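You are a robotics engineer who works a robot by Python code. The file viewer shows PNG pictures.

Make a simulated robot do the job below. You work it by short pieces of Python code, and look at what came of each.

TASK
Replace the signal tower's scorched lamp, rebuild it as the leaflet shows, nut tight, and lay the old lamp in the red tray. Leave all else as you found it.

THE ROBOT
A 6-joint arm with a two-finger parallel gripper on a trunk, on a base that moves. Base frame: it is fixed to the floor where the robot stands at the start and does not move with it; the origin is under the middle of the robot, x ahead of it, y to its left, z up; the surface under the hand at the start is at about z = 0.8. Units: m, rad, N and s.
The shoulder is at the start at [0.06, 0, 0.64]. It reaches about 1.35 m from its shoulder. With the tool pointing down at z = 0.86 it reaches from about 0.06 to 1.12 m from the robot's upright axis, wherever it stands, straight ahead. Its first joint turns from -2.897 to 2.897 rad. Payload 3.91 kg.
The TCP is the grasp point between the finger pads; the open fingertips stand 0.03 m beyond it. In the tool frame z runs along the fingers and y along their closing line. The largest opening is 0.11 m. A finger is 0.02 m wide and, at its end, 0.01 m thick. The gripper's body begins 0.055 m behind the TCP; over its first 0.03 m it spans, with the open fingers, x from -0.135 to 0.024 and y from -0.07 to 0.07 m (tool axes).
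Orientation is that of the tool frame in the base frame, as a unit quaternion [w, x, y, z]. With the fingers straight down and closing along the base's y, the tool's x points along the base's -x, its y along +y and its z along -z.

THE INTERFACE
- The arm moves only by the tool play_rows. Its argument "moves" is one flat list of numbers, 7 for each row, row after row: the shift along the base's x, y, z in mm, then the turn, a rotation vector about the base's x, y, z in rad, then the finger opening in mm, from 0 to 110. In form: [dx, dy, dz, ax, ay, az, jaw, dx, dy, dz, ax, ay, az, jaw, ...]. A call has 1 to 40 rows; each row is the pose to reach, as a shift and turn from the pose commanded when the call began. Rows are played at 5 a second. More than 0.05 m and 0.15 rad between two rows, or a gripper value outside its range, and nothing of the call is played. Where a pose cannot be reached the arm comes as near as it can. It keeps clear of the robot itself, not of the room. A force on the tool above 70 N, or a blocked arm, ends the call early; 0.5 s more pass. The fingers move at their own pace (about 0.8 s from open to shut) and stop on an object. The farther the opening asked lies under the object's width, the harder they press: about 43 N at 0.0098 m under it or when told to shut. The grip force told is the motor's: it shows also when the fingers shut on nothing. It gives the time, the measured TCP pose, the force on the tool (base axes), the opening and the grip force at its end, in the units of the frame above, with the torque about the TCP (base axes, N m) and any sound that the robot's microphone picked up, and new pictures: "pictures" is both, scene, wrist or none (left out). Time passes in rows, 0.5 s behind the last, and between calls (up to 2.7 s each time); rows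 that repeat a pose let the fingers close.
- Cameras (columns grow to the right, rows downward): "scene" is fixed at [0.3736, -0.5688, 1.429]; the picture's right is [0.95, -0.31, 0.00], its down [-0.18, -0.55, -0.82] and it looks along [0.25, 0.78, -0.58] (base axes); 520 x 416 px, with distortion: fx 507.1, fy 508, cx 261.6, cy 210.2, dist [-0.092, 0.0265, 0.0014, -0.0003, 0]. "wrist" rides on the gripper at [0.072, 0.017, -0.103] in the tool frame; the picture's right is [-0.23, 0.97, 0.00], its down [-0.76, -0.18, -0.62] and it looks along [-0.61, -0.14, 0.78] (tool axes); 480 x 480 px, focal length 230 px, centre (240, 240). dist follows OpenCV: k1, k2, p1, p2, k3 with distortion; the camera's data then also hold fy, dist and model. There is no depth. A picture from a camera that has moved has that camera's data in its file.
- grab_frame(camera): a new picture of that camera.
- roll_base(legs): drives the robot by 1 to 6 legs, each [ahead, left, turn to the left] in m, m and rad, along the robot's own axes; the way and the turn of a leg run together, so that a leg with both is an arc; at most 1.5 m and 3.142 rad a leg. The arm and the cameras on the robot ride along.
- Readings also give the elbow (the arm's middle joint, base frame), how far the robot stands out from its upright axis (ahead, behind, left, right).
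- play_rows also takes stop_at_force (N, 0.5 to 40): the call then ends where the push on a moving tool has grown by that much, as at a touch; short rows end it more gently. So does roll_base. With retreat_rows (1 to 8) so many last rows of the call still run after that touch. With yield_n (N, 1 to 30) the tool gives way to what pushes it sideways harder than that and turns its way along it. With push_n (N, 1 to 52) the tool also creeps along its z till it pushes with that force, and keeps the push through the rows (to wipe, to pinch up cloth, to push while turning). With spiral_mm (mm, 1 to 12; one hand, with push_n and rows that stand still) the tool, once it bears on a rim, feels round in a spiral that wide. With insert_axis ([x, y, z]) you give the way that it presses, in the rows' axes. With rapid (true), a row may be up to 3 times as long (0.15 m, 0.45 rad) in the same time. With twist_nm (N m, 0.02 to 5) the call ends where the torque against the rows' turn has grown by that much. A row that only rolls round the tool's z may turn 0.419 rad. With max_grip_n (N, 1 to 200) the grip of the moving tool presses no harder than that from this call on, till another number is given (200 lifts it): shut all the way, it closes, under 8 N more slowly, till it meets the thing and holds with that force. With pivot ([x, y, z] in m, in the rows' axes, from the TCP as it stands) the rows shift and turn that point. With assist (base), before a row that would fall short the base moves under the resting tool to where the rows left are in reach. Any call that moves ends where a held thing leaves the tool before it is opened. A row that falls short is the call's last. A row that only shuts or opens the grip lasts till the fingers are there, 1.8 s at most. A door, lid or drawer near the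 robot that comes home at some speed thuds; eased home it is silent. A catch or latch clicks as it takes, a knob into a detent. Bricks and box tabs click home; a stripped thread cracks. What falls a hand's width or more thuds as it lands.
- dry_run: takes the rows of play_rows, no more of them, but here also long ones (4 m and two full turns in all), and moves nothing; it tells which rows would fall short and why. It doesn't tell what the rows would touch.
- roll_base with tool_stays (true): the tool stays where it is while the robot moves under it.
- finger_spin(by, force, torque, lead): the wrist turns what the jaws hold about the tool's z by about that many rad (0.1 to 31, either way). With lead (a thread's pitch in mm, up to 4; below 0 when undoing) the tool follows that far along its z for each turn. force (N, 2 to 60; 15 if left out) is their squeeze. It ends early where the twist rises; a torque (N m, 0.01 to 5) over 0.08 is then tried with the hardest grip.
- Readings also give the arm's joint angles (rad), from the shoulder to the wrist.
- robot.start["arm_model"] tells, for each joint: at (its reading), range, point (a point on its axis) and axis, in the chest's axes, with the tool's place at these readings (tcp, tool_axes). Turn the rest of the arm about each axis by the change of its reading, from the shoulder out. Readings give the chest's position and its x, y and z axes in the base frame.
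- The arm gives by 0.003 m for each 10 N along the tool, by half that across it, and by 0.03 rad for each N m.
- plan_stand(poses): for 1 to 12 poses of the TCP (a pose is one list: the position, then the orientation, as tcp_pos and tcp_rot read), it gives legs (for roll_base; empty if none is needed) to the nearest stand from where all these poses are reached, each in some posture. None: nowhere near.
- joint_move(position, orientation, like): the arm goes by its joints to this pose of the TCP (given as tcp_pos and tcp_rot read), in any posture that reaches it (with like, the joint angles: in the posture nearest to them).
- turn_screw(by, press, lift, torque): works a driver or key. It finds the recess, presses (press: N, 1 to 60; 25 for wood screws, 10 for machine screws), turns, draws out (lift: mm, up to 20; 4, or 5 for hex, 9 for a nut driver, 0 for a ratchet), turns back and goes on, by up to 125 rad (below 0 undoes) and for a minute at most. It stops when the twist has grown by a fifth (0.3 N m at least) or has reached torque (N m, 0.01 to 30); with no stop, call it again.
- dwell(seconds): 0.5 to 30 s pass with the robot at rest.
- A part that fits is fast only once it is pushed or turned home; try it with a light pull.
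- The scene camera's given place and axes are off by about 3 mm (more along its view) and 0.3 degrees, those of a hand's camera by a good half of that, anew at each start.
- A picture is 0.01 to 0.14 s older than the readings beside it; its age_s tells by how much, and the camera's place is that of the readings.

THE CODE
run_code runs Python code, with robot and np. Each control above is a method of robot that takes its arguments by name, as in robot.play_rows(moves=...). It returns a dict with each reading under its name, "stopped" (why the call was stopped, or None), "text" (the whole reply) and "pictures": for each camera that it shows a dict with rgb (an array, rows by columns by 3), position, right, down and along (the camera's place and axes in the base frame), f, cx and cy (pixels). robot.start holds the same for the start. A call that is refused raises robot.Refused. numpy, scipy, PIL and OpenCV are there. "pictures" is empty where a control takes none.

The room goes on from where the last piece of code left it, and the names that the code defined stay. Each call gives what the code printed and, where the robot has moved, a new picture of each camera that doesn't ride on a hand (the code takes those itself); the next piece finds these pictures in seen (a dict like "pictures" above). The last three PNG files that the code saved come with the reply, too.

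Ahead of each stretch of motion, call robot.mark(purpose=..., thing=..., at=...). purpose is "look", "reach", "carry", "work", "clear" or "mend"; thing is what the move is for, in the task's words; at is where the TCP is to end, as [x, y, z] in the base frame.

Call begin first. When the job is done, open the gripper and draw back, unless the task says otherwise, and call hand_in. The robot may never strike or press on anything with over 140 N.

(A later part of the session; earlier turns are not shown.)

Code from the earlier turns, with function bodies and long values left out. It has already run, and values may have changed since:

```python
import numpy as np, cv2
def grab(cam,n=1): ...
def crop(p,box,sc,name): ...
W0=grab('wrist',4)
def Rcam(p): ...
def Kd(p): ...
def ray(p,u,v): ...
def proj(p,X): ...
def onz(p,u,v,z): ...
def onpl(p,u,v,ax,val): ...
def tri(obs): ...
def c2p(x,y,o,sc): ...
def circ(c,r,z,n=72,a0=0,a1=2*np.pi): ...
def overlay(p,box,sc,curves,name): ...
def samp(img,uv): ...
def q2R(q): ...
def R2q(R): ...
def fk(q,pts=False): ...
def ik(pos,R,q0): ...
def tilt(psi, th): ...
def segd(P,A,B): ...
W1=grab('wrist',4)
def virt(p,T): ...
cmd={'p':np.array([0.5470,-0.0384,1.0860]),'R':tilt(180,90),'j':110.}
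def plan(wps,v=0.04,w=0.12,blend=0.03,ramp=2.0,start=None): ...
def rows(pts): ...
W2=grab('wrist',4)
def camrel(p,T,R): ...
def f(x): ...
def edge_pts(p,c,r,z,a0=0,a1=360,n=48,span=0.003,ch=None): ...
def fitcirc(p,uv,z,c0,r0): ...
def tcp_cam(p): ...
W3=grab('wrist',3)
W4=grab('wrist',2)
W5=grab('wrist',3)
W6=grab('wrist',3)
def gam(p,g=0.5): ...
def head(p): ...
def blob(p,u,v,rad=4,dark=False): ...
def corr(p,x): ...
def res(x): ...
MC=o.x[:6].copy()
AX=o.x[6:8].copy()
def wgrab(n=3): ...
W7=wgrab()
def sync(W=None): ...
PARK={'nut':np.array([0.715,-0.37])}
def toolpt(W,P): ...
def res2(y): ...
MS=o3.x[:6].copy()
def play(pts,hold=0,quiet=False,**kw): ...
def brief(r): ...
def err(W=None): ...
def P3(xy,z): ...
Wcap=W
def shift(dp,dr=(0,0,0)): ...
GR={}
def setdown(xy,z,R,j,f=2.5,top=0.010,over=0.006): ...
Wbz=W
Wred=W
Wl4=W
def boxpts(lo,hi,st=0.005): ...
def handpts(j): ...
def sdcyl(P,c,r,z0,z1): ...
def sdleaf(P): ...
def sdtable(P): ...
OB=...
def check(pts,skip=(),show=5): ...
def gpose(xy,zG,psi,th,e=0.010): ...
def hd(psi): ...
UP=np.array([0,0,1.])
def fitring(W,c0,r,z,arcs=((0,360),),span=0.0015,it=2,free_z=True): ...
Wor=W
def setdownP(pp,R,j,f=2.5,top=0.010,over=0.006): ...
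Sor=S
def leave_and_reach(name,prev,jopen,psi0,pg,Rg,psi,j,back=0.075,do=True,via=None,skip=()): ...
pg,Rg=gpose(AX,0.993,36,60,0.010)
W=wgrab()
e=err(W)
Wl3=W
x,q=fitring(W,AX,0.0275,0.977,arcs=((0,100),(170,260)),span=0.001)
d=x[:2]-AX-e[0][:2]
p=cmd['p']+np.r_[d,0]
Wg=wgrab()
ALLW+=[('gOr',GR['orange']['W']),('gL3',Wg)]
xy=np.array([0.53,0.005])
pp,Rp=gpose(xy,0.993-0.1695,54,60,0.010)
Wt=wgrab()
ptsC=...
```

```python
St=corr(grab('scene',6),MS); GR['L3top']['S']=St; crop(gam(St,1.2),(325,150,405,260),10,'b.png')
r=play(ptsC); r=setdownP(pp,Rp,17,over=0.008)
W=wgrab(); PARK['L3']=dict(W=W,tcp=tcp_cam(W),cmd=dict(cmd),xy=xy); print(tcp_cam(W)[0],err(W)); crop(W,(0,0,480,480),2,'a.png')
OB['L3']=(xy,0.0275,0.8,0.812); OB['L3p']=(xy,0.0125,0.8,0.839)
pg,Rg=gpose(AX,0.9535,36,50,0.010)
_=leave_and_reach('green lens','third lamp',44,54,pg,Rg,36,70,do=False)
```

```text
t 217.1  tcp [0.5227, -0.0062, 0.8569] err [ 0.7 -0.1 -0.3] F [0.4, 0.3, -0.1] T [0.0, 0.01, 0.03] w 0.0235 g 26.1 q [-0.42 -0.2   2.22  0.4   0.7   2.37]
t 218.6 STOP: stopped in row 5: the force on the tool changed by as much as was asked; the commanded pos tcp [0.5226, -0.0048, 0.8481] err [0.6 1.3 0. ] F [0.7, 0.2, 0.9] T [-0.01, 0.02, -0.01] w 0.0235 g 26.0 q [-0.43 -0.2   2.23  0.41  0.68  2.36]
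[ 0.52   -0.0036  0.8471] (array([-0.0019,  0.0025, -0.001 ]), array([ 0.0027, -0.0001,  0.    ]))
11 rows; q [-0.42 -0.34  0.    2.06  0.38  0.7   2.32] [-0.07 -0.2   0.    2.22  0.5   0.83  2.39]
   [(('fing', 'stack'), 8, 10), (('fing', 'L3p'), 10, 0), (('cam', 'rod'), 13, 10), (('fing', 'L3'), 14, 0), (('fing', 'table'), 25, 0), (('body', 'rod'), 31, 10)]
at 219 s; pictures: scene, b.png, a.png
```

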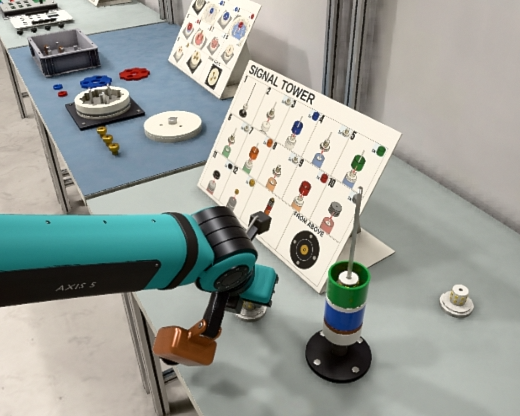

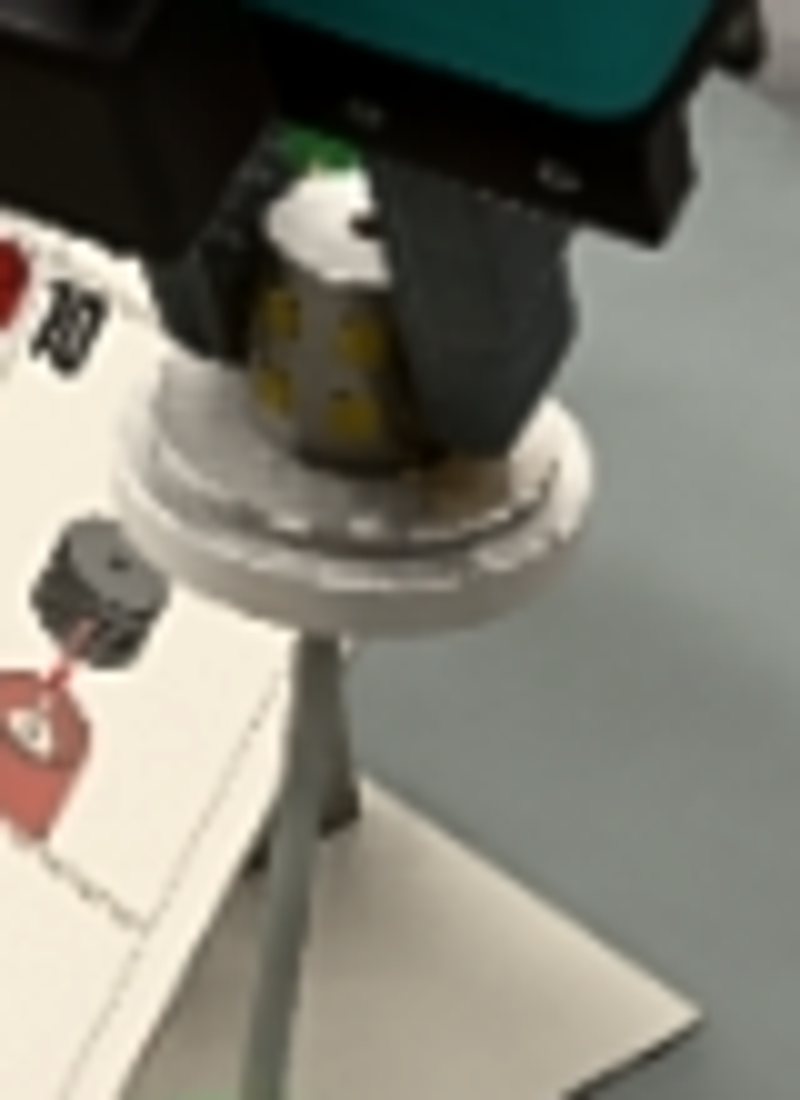

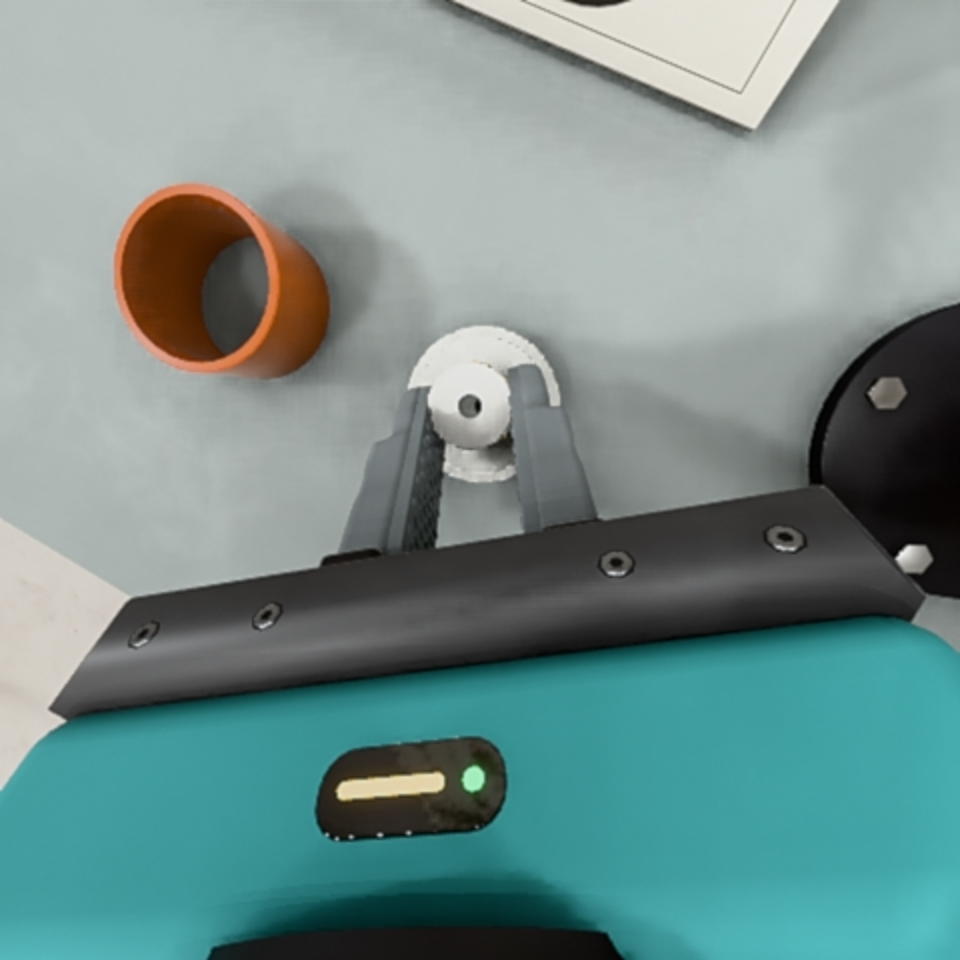

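```python
shift((-0.0012,0.0022,-0.001))
r=leave_and_reach('green lens','third lamp',44,54,pg,Rg,36,70)
W=wgrab(); e=err(W); print(e); ALLW.append(('green',W))
overlay(W,(150,110,330,290),5,[circ(AX,0.0272,0.970),circ(AX,0.0125,0.9635)],'a.png')
S=corr(grab('scene',4),MS); crop(gam(S,0.8),(200,120,420,360),5,'b.png'); Sgr=S; Wgr=W
```

```text
11 rows; q [-0.43 -0.34  0.    2.06  0.38  0.69  2.32] [-0.07 -0.2   0.    2.23  0.5   0.83  2.39]
   [(('fing', 'L3p'), 7, 0), (('fing', 'stack'), 8, 10), (('fing', 'L3'), 13, 0), (('cam', 'rod'), 13, 10), (('fing', 'table'), 24, 0), (('body', 'rod'), 31, 10)]
t 221.9  tcp [0.6162, -0.1371, 0.9745] err [ 0.1 -1.4  0.8] F [-0.4, -0.5, -0.2] T [-0.02, 0.01, -0.01] w 0.0701 g 0.1 q [-0.12 -0.23  2.06  0.49  0.74  2.37]
(array([-0.002 , -0.0008,  0.0011]), array([ 0.0054,  0.0021, -0.0011]))
at 222 s; pictures: scene, a.png, b.png
```

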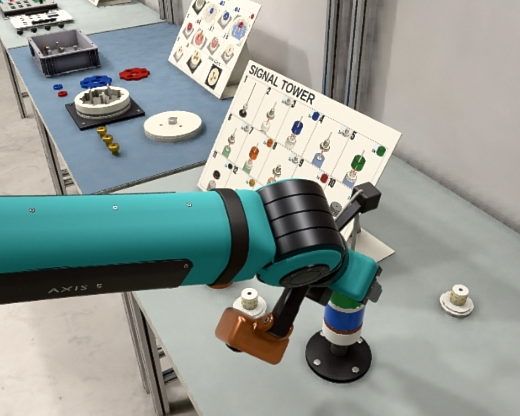

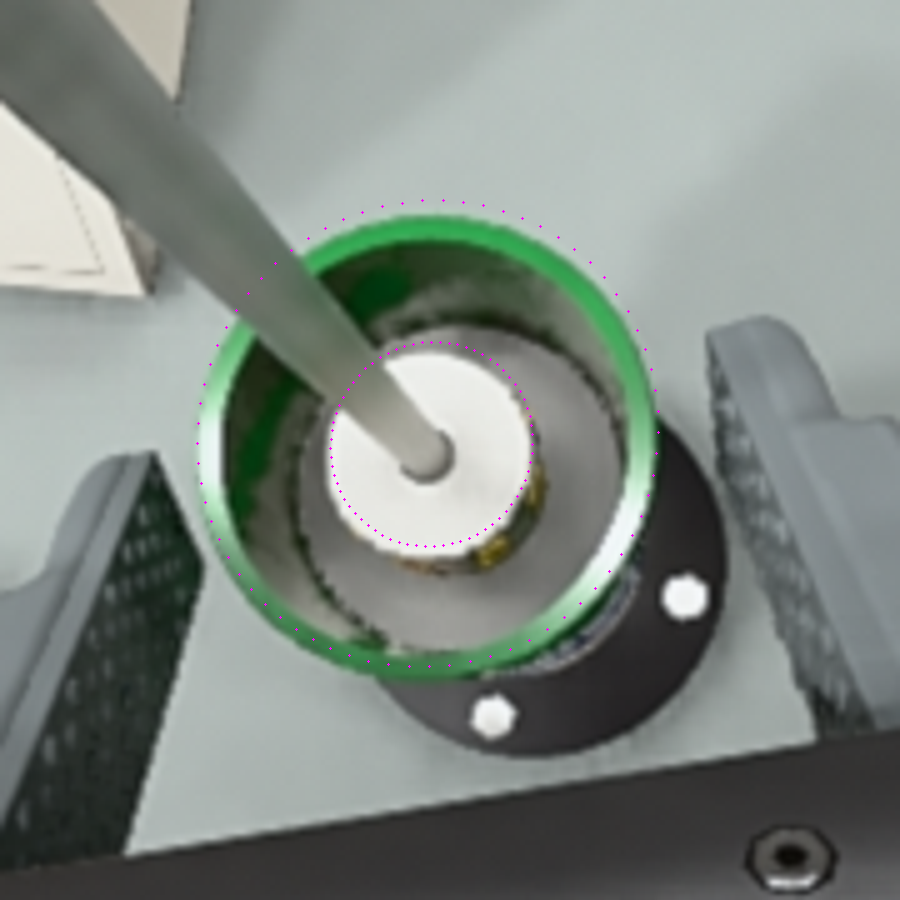

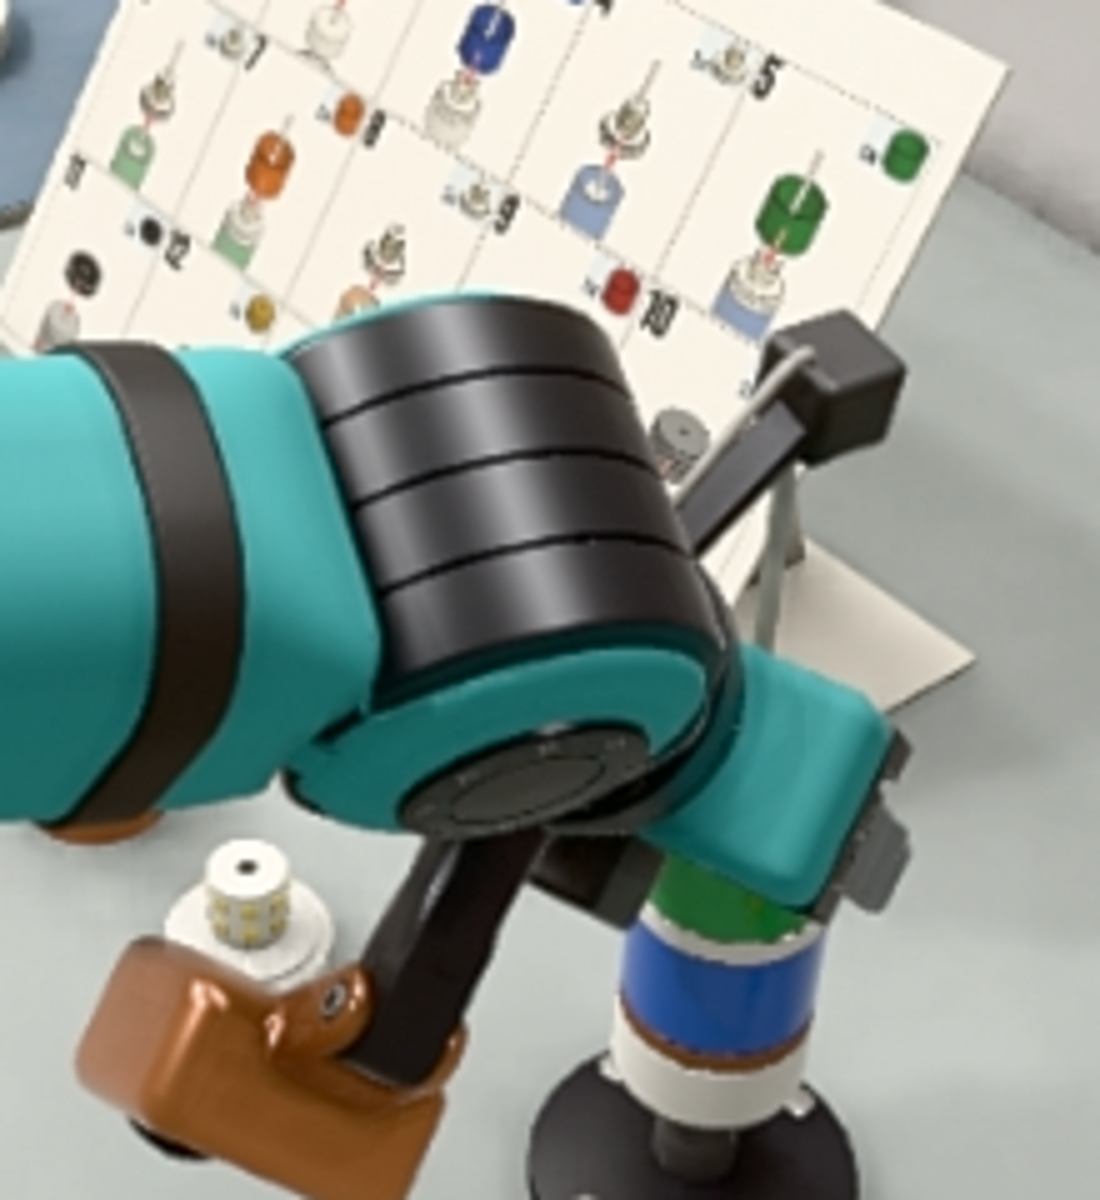

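```python
x,q=fitring(W,AX-0.0015*hd(36)[:2],0.0272,0.970,arcs=((-40,50),(100,200)),span=0.0012); print(x,q)
d=x[:2]-AX-e[0][:2]; print(d)
p=cmd['p']+np.r_[d,0]
r=play([(p,Rg,65),(p,Rg,48)],hold=2)
Wg=wgrab(); GR['green']=dict(W=Wg,tcp=tcp_cam(Wg),cmd=dict(cmd)); print(GR['green']['tcp'][0],err(Wg))
OB['stack']=(AX,0.0275,0.8,0.937); OB['pillar']=(AX,0.0125,0.8,0.9635)
xy=np.array([0.427,0.055]); pp,Rp=gpose(xy,0.9535-0.1315,62,50,0.010)
ptsC=plan([(p+0.035*UP,Rg,48,0.02),(p+0.215*UP,Rg,48),(P3(pp[:2]*0.7+p[:2]*0.3,1.18),tilt(55,50)),(pp+0.16*UP,Rp),(pp+0.010*UP,Rp)],blend=0.04)
check(ptsC,show=7)
for nm,xy_,ps in [('L2',(0.45,-0.035),55),('blue',(0.48,-0.125),45)]:
    a,b=gpose(xy_,0.822,ps,50,0.01); check([(a,b,60)],show=4)
```

```text
[ 0.6282 -0.1263  0.0271] 6.598910095881316e-05
[0.0004 0.0001]
t 223.3  tcp [0.617, -0.1357, 0.9741] err [ 0.5 -0.2  0.4] F [-0.07, -0.55, 0.61] T [-0.04, -0.01, 0.02] w 0.0546 g 29.0 q [-0.12 -0.23  2.06  0.48  0.74  2.38]
[ 0.6155 -0.1366  0.9743] (array([-0.001 , -0.0011,  0.0006]), array([ 0.0025,  0.0007, -0.0006]))
21 rows; q [-0.58 -0.41  0.    1.7   0.35  0.56  2.19] [-0.13 -0.23  0.    2.38  0.62  1.12  2.58]
   [(('fing', 'pillar'), 11, 0), (('fing', 'stack'), 12, 0), (('cam', 'rod'), 13, 0), (('cop', 'table'), 19, 20), (('fing', 'rod'), 21, 2), (('fing', 'table'), 22, 20), (('body', 'rod'), 31, 2)]
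1 rows; q [-0.36 -0.39  0.    2.43  0.69  0.61  2.06] [-0.36 -0.39  0.    2.43  0.69  0.61  2.06]
   [(('fing', 'table'), 12, 0), (('cop', 'table'), 12, 0), (('fing', 'L3'), 43, 0), (('fing', 'L3p'), 56, 0)]
1 rows; q [-0.13 -0.41  0.    2.44  0.71  0.65  2.01] [-0.13 -0.41  0.    2.44  0.71  0.65  2.01]
   [(('fing', 'table'), 12, 0), (('cop', 'table'), 20, 0), (('body', 'L4'), 57, 0), (('fing', 'plate'), 67, 0)]
at 223 s; pictures: scene
```

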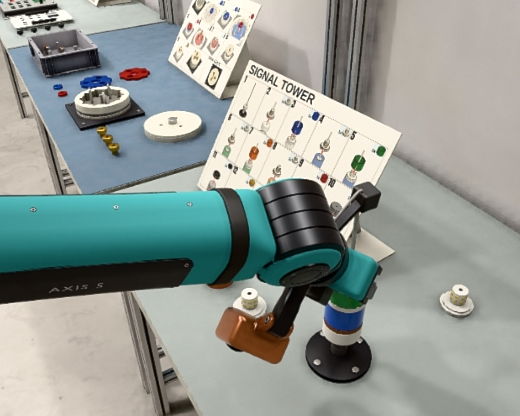

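```python
robot.mark(purpose='carry',thing="green lens",at=list(pp))
r=play(ptsC); r=setdownP(pp,Rp,48)
W=wgrab(); PARK['green']=dict(W=W,tcp=tcp_cam(W),cmd=dict(cmd),xy=xy); print(tcp_cam(W)[0],err(W),pp); crop(W,(0,0,480,480),2,'a.png')
S=corr(grab('scene',4),MS); crop(gam(S,0.8),(60,180,400,416),4,'b.png'); SV=[(Sor,PARK['orange']['W']),(Sgr,Wgr),(S,W),(St,Wt)]
OB['green']=(xy,0.0275,0.8,0.839)
pg,Rg=gpose(AX,0.9475,36,51,0.009)
_=leave_and_reach('second lamp','green lens',70,62,pg,Rg,36,42,do=False)
```

```text
t 228.0  tcp [0.4197, 0.0381, 0.8536] err [ 0.7 -1.9  1.4] F [0.6, -1.1, -0.7] T [0.01, 0.06, 0.01] w 0.0546 g 29.2 q [-0.57 -0.35  2.38  0.63  0.56  2.19]
t 229.7 STOP: stopped in row 5: the force on the tool changed by as much as was asked; the commanded pos tcp [0.4213, 0.041, 0.8432] err [2.3 1.  0. ] F [1.1, 0.5, 0.1] T [0.03, 0.03, 0.0] w 0.0546 g 29.0 q [-0.58 -0.34  2.39  0.65  0.54  2.17]
[0.419  0.0418 0.8424] (array([-0.    ,  0.0018, -0.0008]), array([ 0.0026, -0.0039,  0.0006])) [0.419  0.04   0.8422]
13 rows; q [-0.58 -0.4   0.    2.06  0.46  0.56  2.19] [-0.07 -0.22  0.    2.38  0.63  0.84  2.39]
   [(('fing', 'stack'), 3, 12), (('fing', 'green'), 8, 0), (('fing', 'pillar'), 9, 12), (('cam', 'rod'), 12, 12), (('fing', 'rod'), 18, 12), (('cop', 'table'), 19, 0)]
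at 230 s; pictures: scene, a.png, b.png
```

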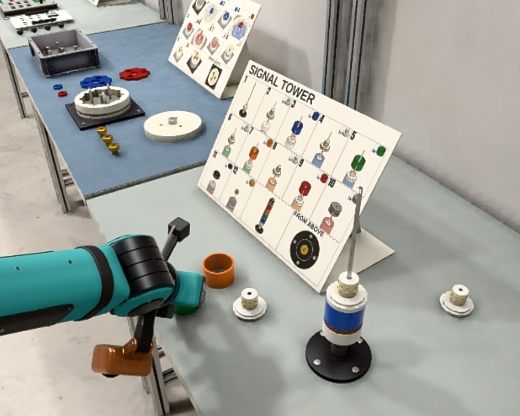

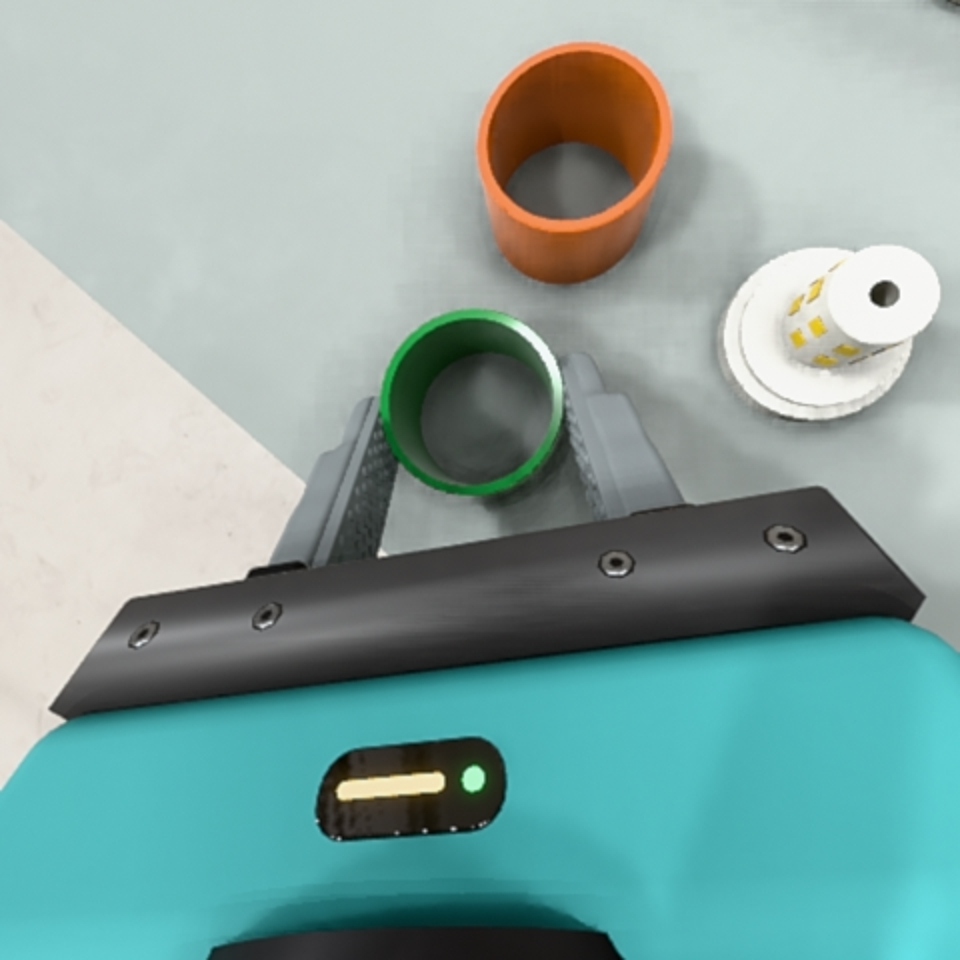

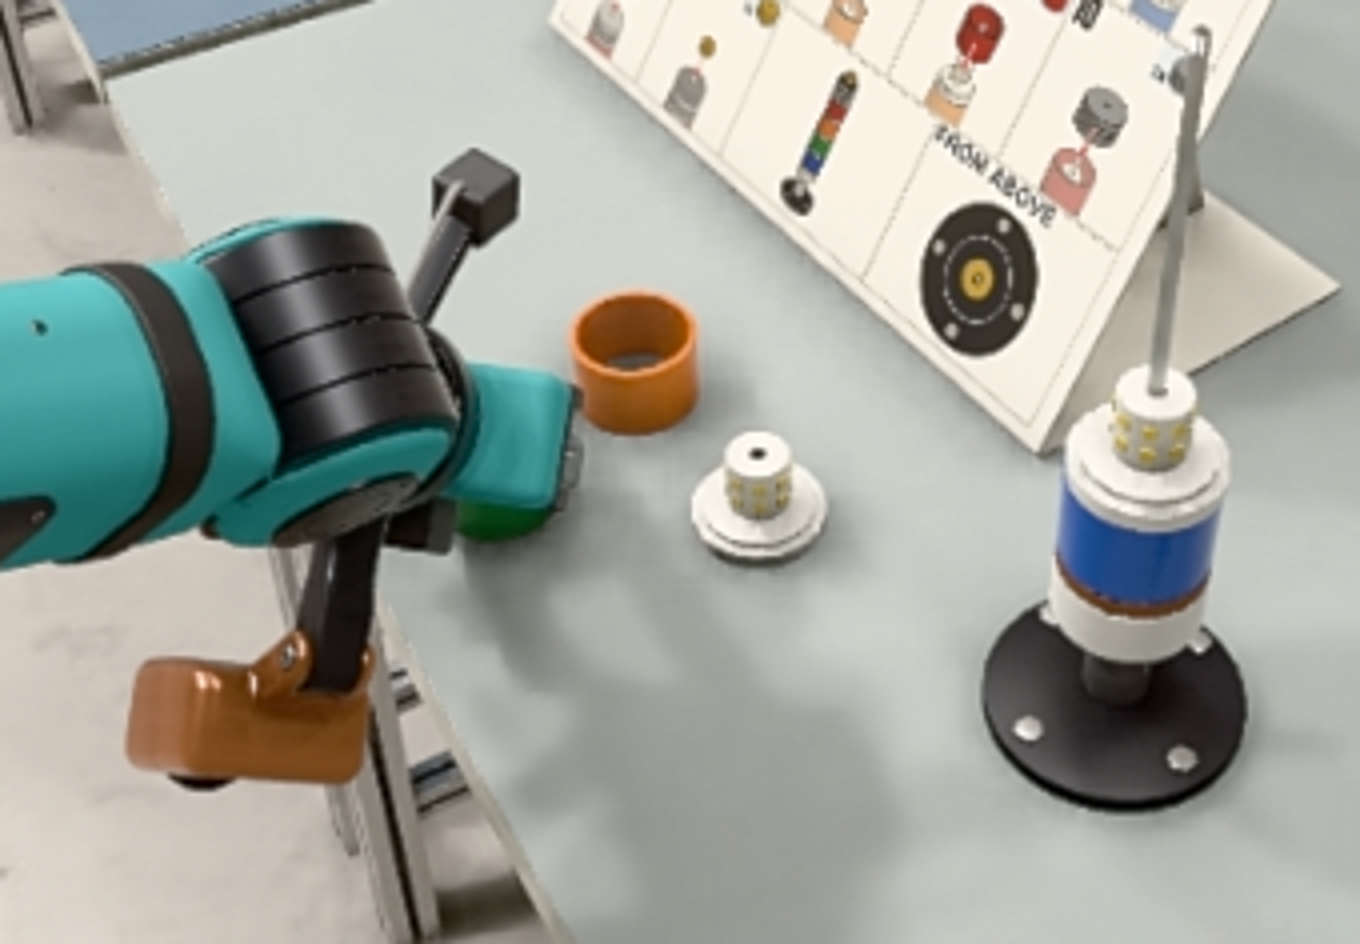

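```python
pg,Rg=gpose(AX,0.9495,36,50,0.009)
r=leave_and_reach('second lamp','green lens',70,62,pg,Rg,36,42)
W=wgrab(); e=err(W); print(e); ALLW.append(('L2',W))
overlay(W,(150,110,330,290),5,[circ(AX,0.0275,0.9325),circ(AX,0.0125,0.9635)],'a.png')
```

```text
13 rows; q [-0.58 -0.4   0.    2.07  0.48  0.56  2.19] [-0.06 -0.23  0.    2.38  0.63  0.83  2.37]
   [(('fing', 'stack'), 4, 12), (('fing', 'green'), 8, 0), (('fing', 'pillar'), 9, 12), (('cam', 'rod'), 14, 12), (('fing', 'rod'), 18, 12), (('cop', 'table'), 19, 0)]
t 233.4  tcp [0.6174, -0.1378, 0.9705] err [ 2.1 -1.6 -0.4] F [0.3, 0.0, -0.7] T [0.02, 0.01, -0.02] w 0.0424 g 0.1 q [-0.12 -0.23  2.06  0.49  0.74  2.37]
(array([ 0.0005, -0.0006, -0.0013]), array([0.002 , 0.0049, 0.002 ]))
at 233 s; pictures: scene, a.png
```

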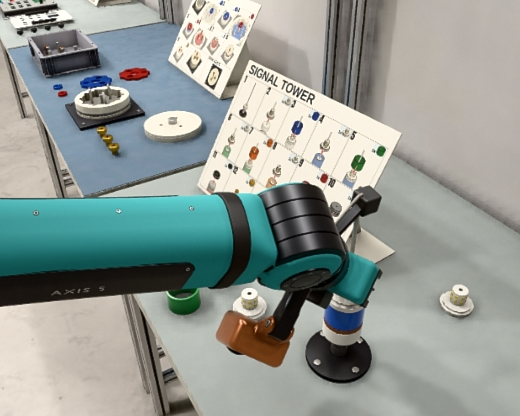

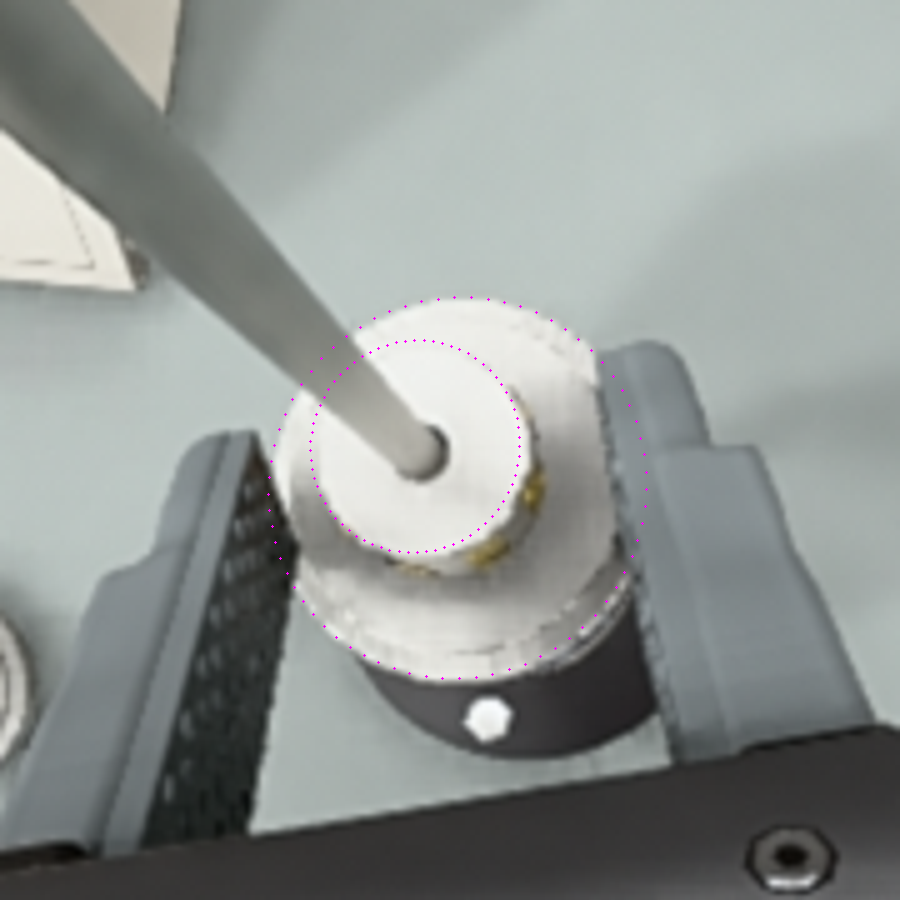

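```python
hc=onz(W,*c2p(420,452,(150,110),5),0.963); print(hc)
d=hc[:2]-AX-e[0][:2]; print(d)
p=cmd['p']+np.r_[d,0]
r=play([(p,Rg,36),(p,Rg,17)],hold=2)
Wg=wgrab(); GR['L2']=dict(W=Wg,tcp=tcp_cam(Wg),cmd=dict(cmd)); print(GR['L2']['tcp'][0],err(Wg)); ALLW.append(('gL2',Wg))
overlay(Wg,(150,110,330,290),5,[circ(AX,0.0275,0.9325),circ(AX,0.0125,0.9635)],'a.png')
```

```text
[ 0.6296 -0.1265  0.963 ]
[-0.0007 -0.0002]
t 234.8  tcp [0.6172, -0.1378, 0.972] err [ 2.6 -1.4  1.1] F [-1.29, 0.94, -0.05] T [-0.01, 0.03, 0.03] w 0.0234 g 24.7 q [-0.12 -0.23  2.06  0.49  0.73  2.36]
[ 0.6141 -0.1361  0.9692] (array([-0.0005,  0.0003, -0.0017]), array([ 0.0007, -0.0034,  0.0047]))
at 235 s; pictures: scene, a.png
```

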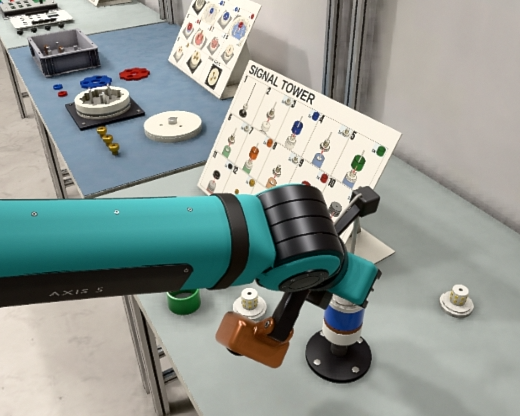

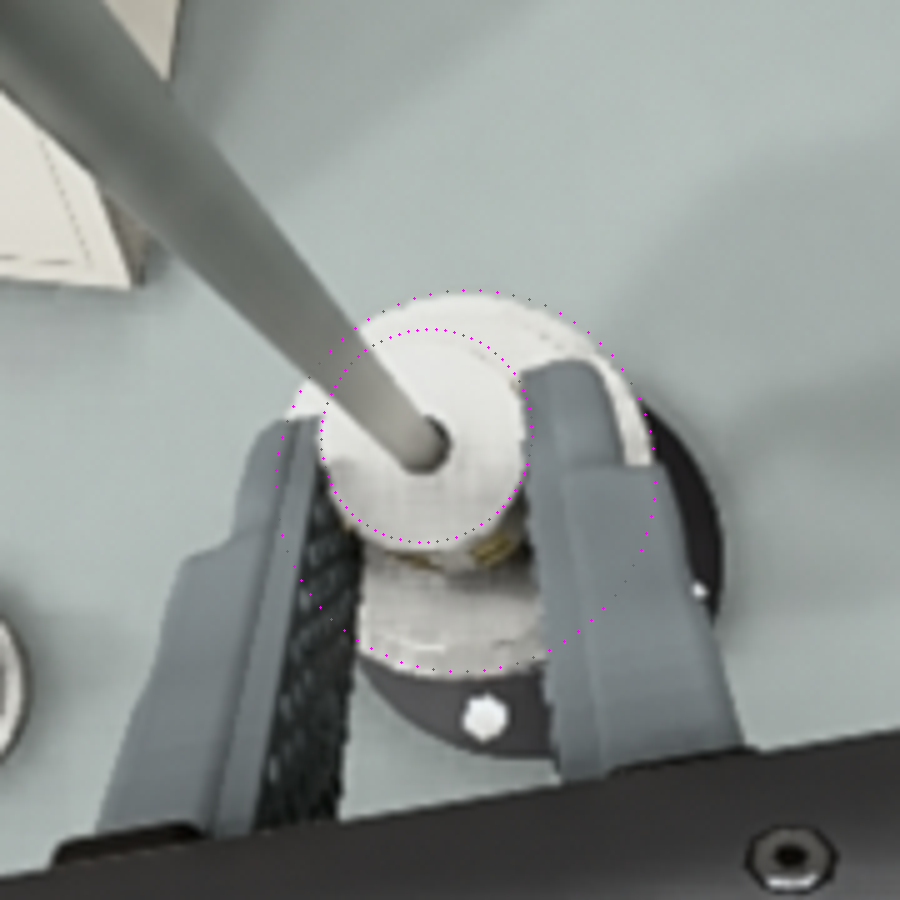

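```python
p=cmd['p']+[-0.0003,0.0003,0]
xy=np.array([0.452,-0.035]); pp,Rp=gpose(xy,0.9495-0.124,55,50,0.009)
robot.mark(purpose='carry',thing="second lamp",at=list(pp))
r=play(plan([(p+0.168*UP,Rg,17,0.03)]))
Wt=wgrab(); St=corr(grab('scene',6),MS); GR['L2top']=dict(W=Wt,S=St,tcp=tcp_cam(Wt),cmd=dict(cmd)); ALLW.append(('tL2',Wt)); print(tcp_cam(Wt)[0],err(Wt))
crop(Wt,(205,170,270,235),12,'b.png'); crop(gam(St,1.2),(325,150,405,260),8,'c.png')
del OB['pillar']; OB['stack']=(AX,0.0275,0.8,0.926)
ptsC=plan([(p+0.225*UP,Rg,17,0.03),(P3(pp[:2]*0.8+p[:2]*0.2,1.185),tilt(50,50)),(pp+0.16*UP,Rp),(pp+0.010*UP,Rp)],blend=0.03); check(ptsC[3:],show=6)
if np.linalg.norm(r['contact_force'])<12 and not r['stopped']:
    r=play(ptsC); r=setdownP(pp,Rp,17)
    W=wgrab(); PARK['L2']=dict(W=W,tcp=tcp_cam(W),cmd=dict(cmd),xy=xy); print(tcp_cam(W)[0],err(W),pp); crop(W,(0,0,480,480),2,'a.png')
    S=corr(grab('scene',4),MS); SV+=[(St,Wt),(S,W)]
```

```text
t 237.1  tcp [0.6167, -0.1368, 1.1384] err [ 2.4 -0.7 -0.5] F [-2.2, -1.1, -0.8] T [-0.02, 0.06, -0.02] w 0.0234 g 24.3 q [-0.12 -0.24  1.76  0.38  1.01  2.53]
[ 0.6153 -0.1369  1.1371] (array([ 0.001 , -0.0008, -0.0018]), array([-0.0016, -0.0015,  0.0036]))
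13 rows; q [-0.35 -0.46  0.    1.71  0.37  0.64  2.09] [-0.18 -0.28  0.    2.41  0.66  1.15  2.55]
   [(('cop', 'table'), 25, 12), (('fing', 'table'), 26, 12), (('fing', 'green'), 46, 12), (('fing', 'L3'), 53, 12), (('fing', 'L3p'), 60, 12), (('fing', 'rod'), 70, 0)]
t 240.7  tcp [0.443, -0.0494, 0.8586] err [1.3 0.3 1.7] F [-0.7, -0.7, -0.3] T [0.0, -0.02, 0.01] w 0.0234 g 24.8 q [-0.35 -0.4   2.4   0.66  0.64  2.1 ]
t 242.4 STOP: stopped in row 5: the force on the tool changed by as much as was asked; the commanded pos tcp [0.4437, -0.0496, 0.8452] err [2.  0.1 0. ] F [0.9, 0.5, -0.6] T [-0.04, 0.01, 0.0] w 0.0234 g 24.9 q [-0.35 -0.39  2.42  0.68  0.62  2.07]
[ 0.4423 -0.0495  0.8455] (array([0.0006, 0.0002, 0.0003]), array([-0.0016, -0.0009,  0.0005])) [ 0.4417 -0.0497  0.8469]
at 242 s; pictures: scene, b.png, c.png, a.png
```

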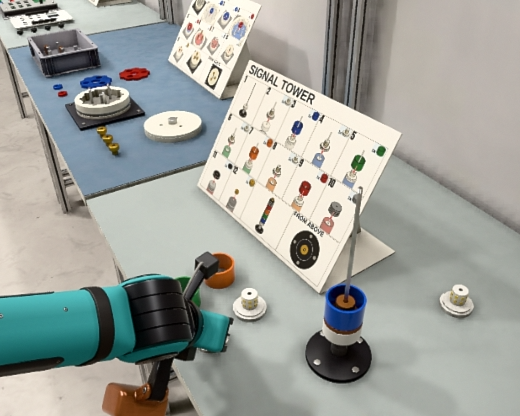

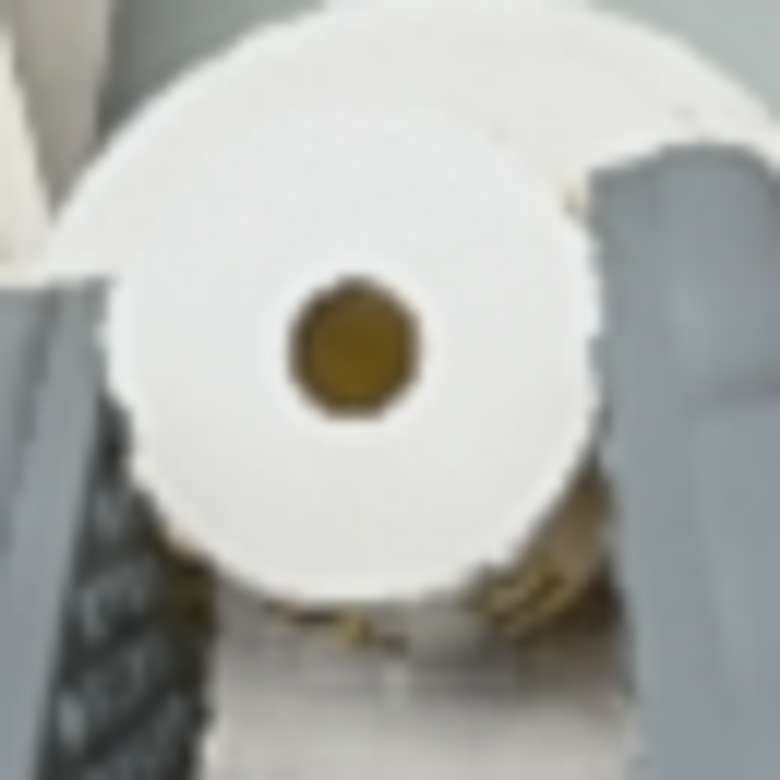

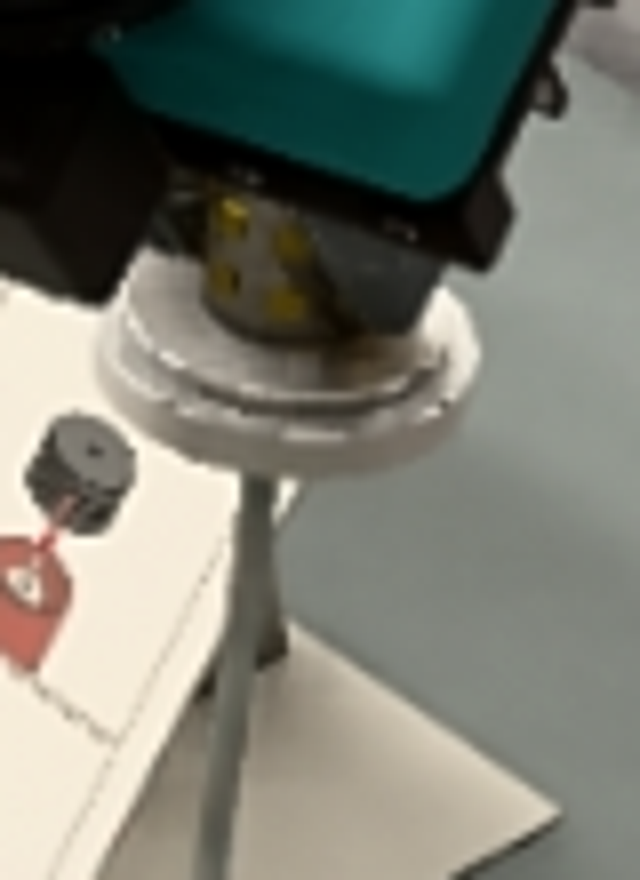

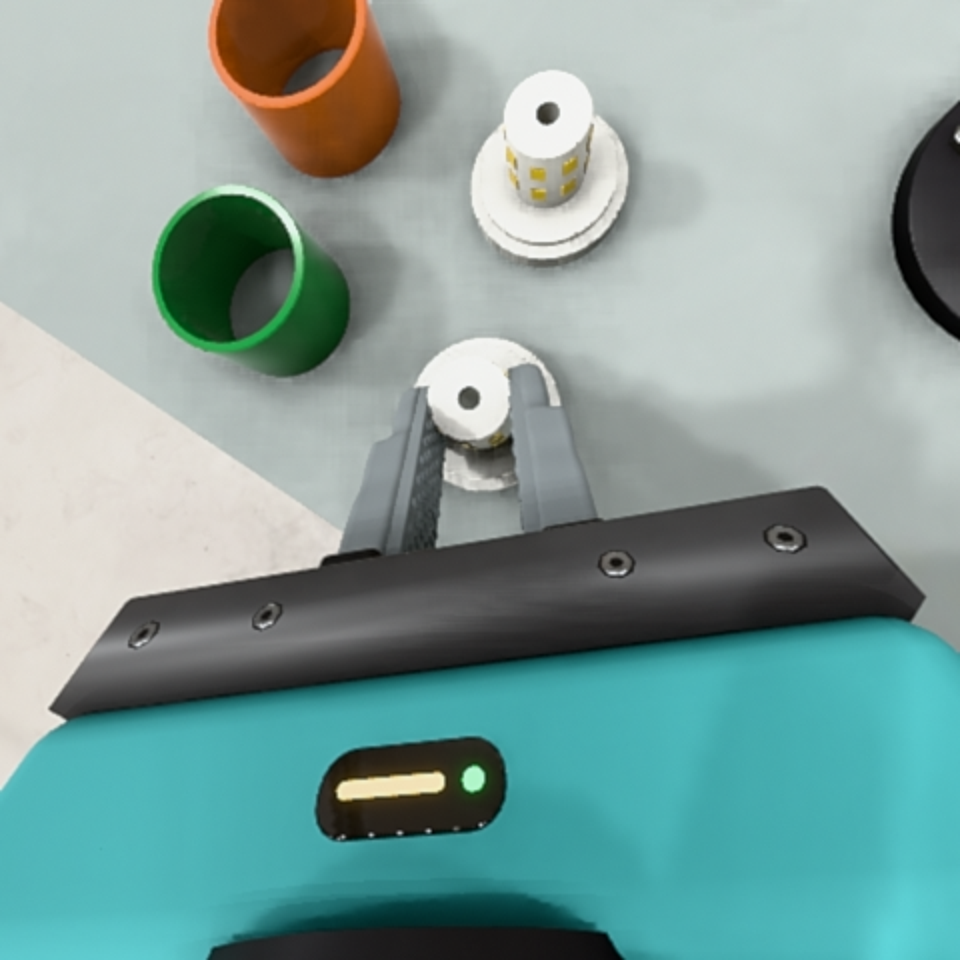

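```python
OB['L2']=(xy,0.0275,0.8,0.812); OB['L2p']=(xy,0.0125,0.8,0.839)
pg,Rg=gpose(AX,0.9095,36,50,0.010)
_=leave_and_reach('blue lens','second lamp',44,55,pg,Rg,36,70,back=0.065,do=False)
```

```text
10 rows; q [-0.35 -0.43  0.    2.13  0.53  0.64  2.08] [-0.06 -0.21  0.    2.42  0.67  0.75  2.31]
   [(('fing', 'stack'), 8, 9), (('fing', 'L2p'), 10, 0), (('fing', 'L2'), 13, 0), (('cam', 'rod'), 13, 9), (('cop', 'table'), 23, 0), (('fing', 'table'), 24, 0)]
at 242 s; pictures: none, as the robot has not moved
```

```python
r=leave_and_reach('blue lens','second lamp',44,55,pg,Rg,36,70,back=0.065)
W=wgrab(); e=err(W); print(e); ALLW.append(('blue',W))
overlay(W,(150,110,330,290),5,[circ(AX,0.0272,0.926),circ(AX,0.0125,0.9195)],'a.png')
x,q=fitring(W,AX,0.0272,0.926,arcs=((-40,50),(100,200)),span=0.0015); print(x,q)
d=x[:2]-AX-e[0][:2]; print(d)
```

```text
10 rows; q [-0.35 -0.43  0.    2.13  0.53  0.64  2.08] [-0.06 -0.21  0.    2.42  0.67  0.75  2.31]
   [(('fing', 'stack'), 8, 9), (('fing', 'L2p'), 10, 0), (('fing', 'L2'), 13, 0), (('cam', 'rod'), 13, 9), (('cop', 'table'), 23, 0), (('fing', 'table'), 24, 0)]
t 245.8  tcp [0.6166, -0.1371, 0.9302] err [ 0.5 -1.4  0.5] F [0.1, 0.4, -1.0] T [0.0, -0.01, 0.01] w 0.0709 g 0.1 q [-0.12 -0.21  2.13  0.52  0.66  2.31]
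(array([-0.0015,  0.0007, -0.0009]), array([-0.0038,  0.0025, -0.0012]))
[ 0.6298 -0.1255  0.0259] 3.91469065740592e-05
[ 0.0015 -0.0006]
at 246 s; pictures: scene, a.png
```

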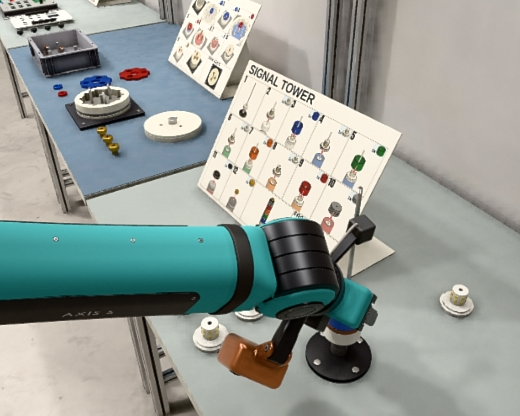

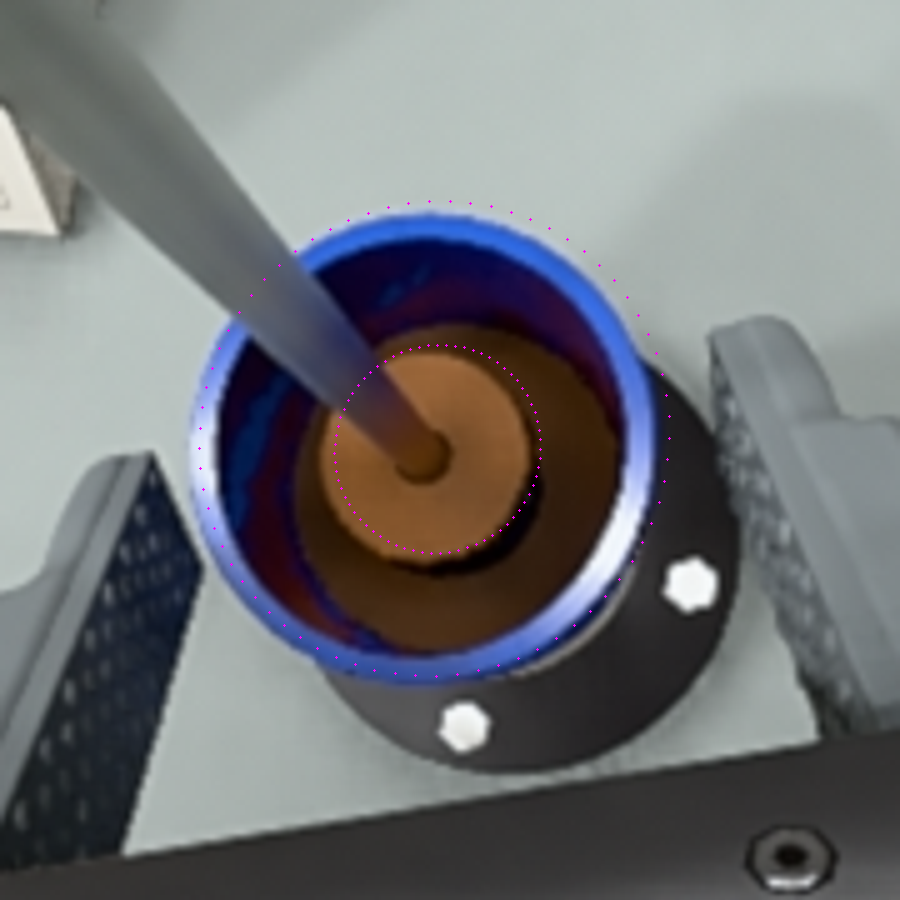

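```python
p=cmd['p']+[-0.0003,0.0002,0]
r=play([(p,Rg,65),(p,Rg,48)],hold=2)
Wg=wgrab(); GR['blue']=dict(W=Wg,tcp=tcp_cam(Wg),cmd=dict(cmd)); print(GR['blue']['tcp'][0],err(Wg))
OB['stack']=(AX,0.0275,0.8,0.893); OB['pillar']=(AX,0.0125,0.8,0.9195)
xy=np.array([0.478,-0.125]); pp,Rp=gpose(xy,0.9095-0.088,42,50,0.010)
ptsC=plan([(p+0.035*UP,Rg,48,0.02),(p+0.26*UP,Rg,48),(P3(pp[:2],1.17),Rp),(pp+0.010*UP,Rp)],blend=0.04)
check(ptsC,show=7)
print(robot.dry_run(moves=rows(ptsC))['text'])
```

```text
t 247.9  tcp [0.6161, -0.1367, 0.9298] err [ 0.3 -1.2  0.1] F [-0.21, -0.02, 0.47] T [0.0, 0.01, 0.01] w 0.0547 g 26.4 q [-0.12 -0.21  2.13  0.53  0.66  2.31]
[ 0.6142 -0.1353  0.9286] (array([-0.0017,  0.0001, -0.0011]), array([ 0.0009,  0.0009, -0.0003]))
21 rows; q [-0.15 -0.49  0.    1.71  0.36  0.63  2.12] [-0.13 -0.21  0.    2.44  0.65  1.13  2.56]
   [(('fing', 'pillar'), 11, 0), (('fing', 'stack'), 12, 0), (('cam', 'rod'), 13, 1), (('fing', 'rod'), 21, 0), (('fing', 'table'), 21, 20), (('body', 'rod'), 31, 1), (('cop', 'table'), 32, 20)]
every row is in reach
at 248 s; pictures: scene
```

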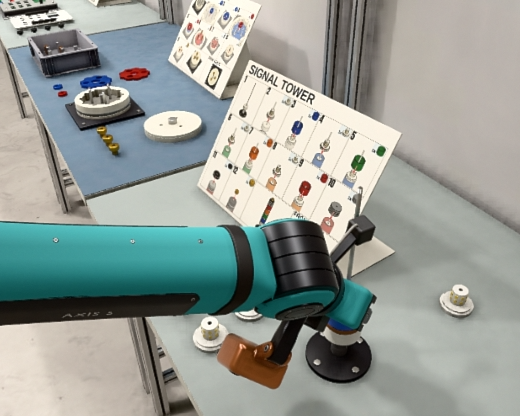

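```python
robot.mark(purpose='carry',thing="blue lens",at=list(pp))
r=play(ptsC); r=setdownP(pp,Rp,48)
W=wgrab(); PARK['blue']=dict(W=W,tcp=tcp_cam(W),cmd=dict(cmd),xy=xy); print(tcp_cam(W)[0],err(W),pp); crop(W,(0,0,480,480),2,'a.png')
S=corr(grab('scene',4),MS); crop(gam(S,0.8),(290,170,400,390),6,'b.png')
OB['blue']=(xy,0.0275,0.8,0.839)
pg,Rg=gpose(AX,0.9055,36,50,0.009)
_=leave_and_reach('scorched lamp','blue lens',70,42,pg,Rg,36,42,back=0.06,do=False)
```

```text
t 252.7  tcp [0.4673, -0.1387, 0.8524] err [ 1.9 -2.4  0.7] F [0.0, 0.1, -0.2] T [0.0, 0.02, 0.01] w 0.0547 g 26.0 q [-0.14 -0.43  2.44  0.66  0.63  2.12]
t 254.4 STOP: stopped in row 5: the force on the tool changed by as much as was asked; the commanded pos tcp [0.4672, -0.1355, 0.8418] err [1.8 0.8 0. ] F [0.2, -0.1, 0.3] T [-0.01, -0.02, 0.0] w 0.0547 g 26.0 q [-0.14 -0.42  2.45  0.68  0.61  2.1 ]
[ 0.4664 -0.1366  0.8401] (array([ 0.001 , -0.0003, -0.0017]), array([ 0.002 ,  0.0018, -0.0033])) [ 0.4654 -0.1363  0.8417]
9 rows; q [-0.14 -0.46  0.    2.13  0.53  0.63  2.11] [-0.07 -0.21  0.    2.44  0.65  0.74  2.3 ]
   [(('fing', 'stack'), 4, 8), (('fing', 'blue'), 8, 0), (('fing', 'pillar'), 9, 8), (('cam', 'rod'), 14, 8), (('fing', 'rod'), 18, 8), (('fing', 'table'), 20, 0)]
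at 254 s; pictures: scene, a.png, b.png
```

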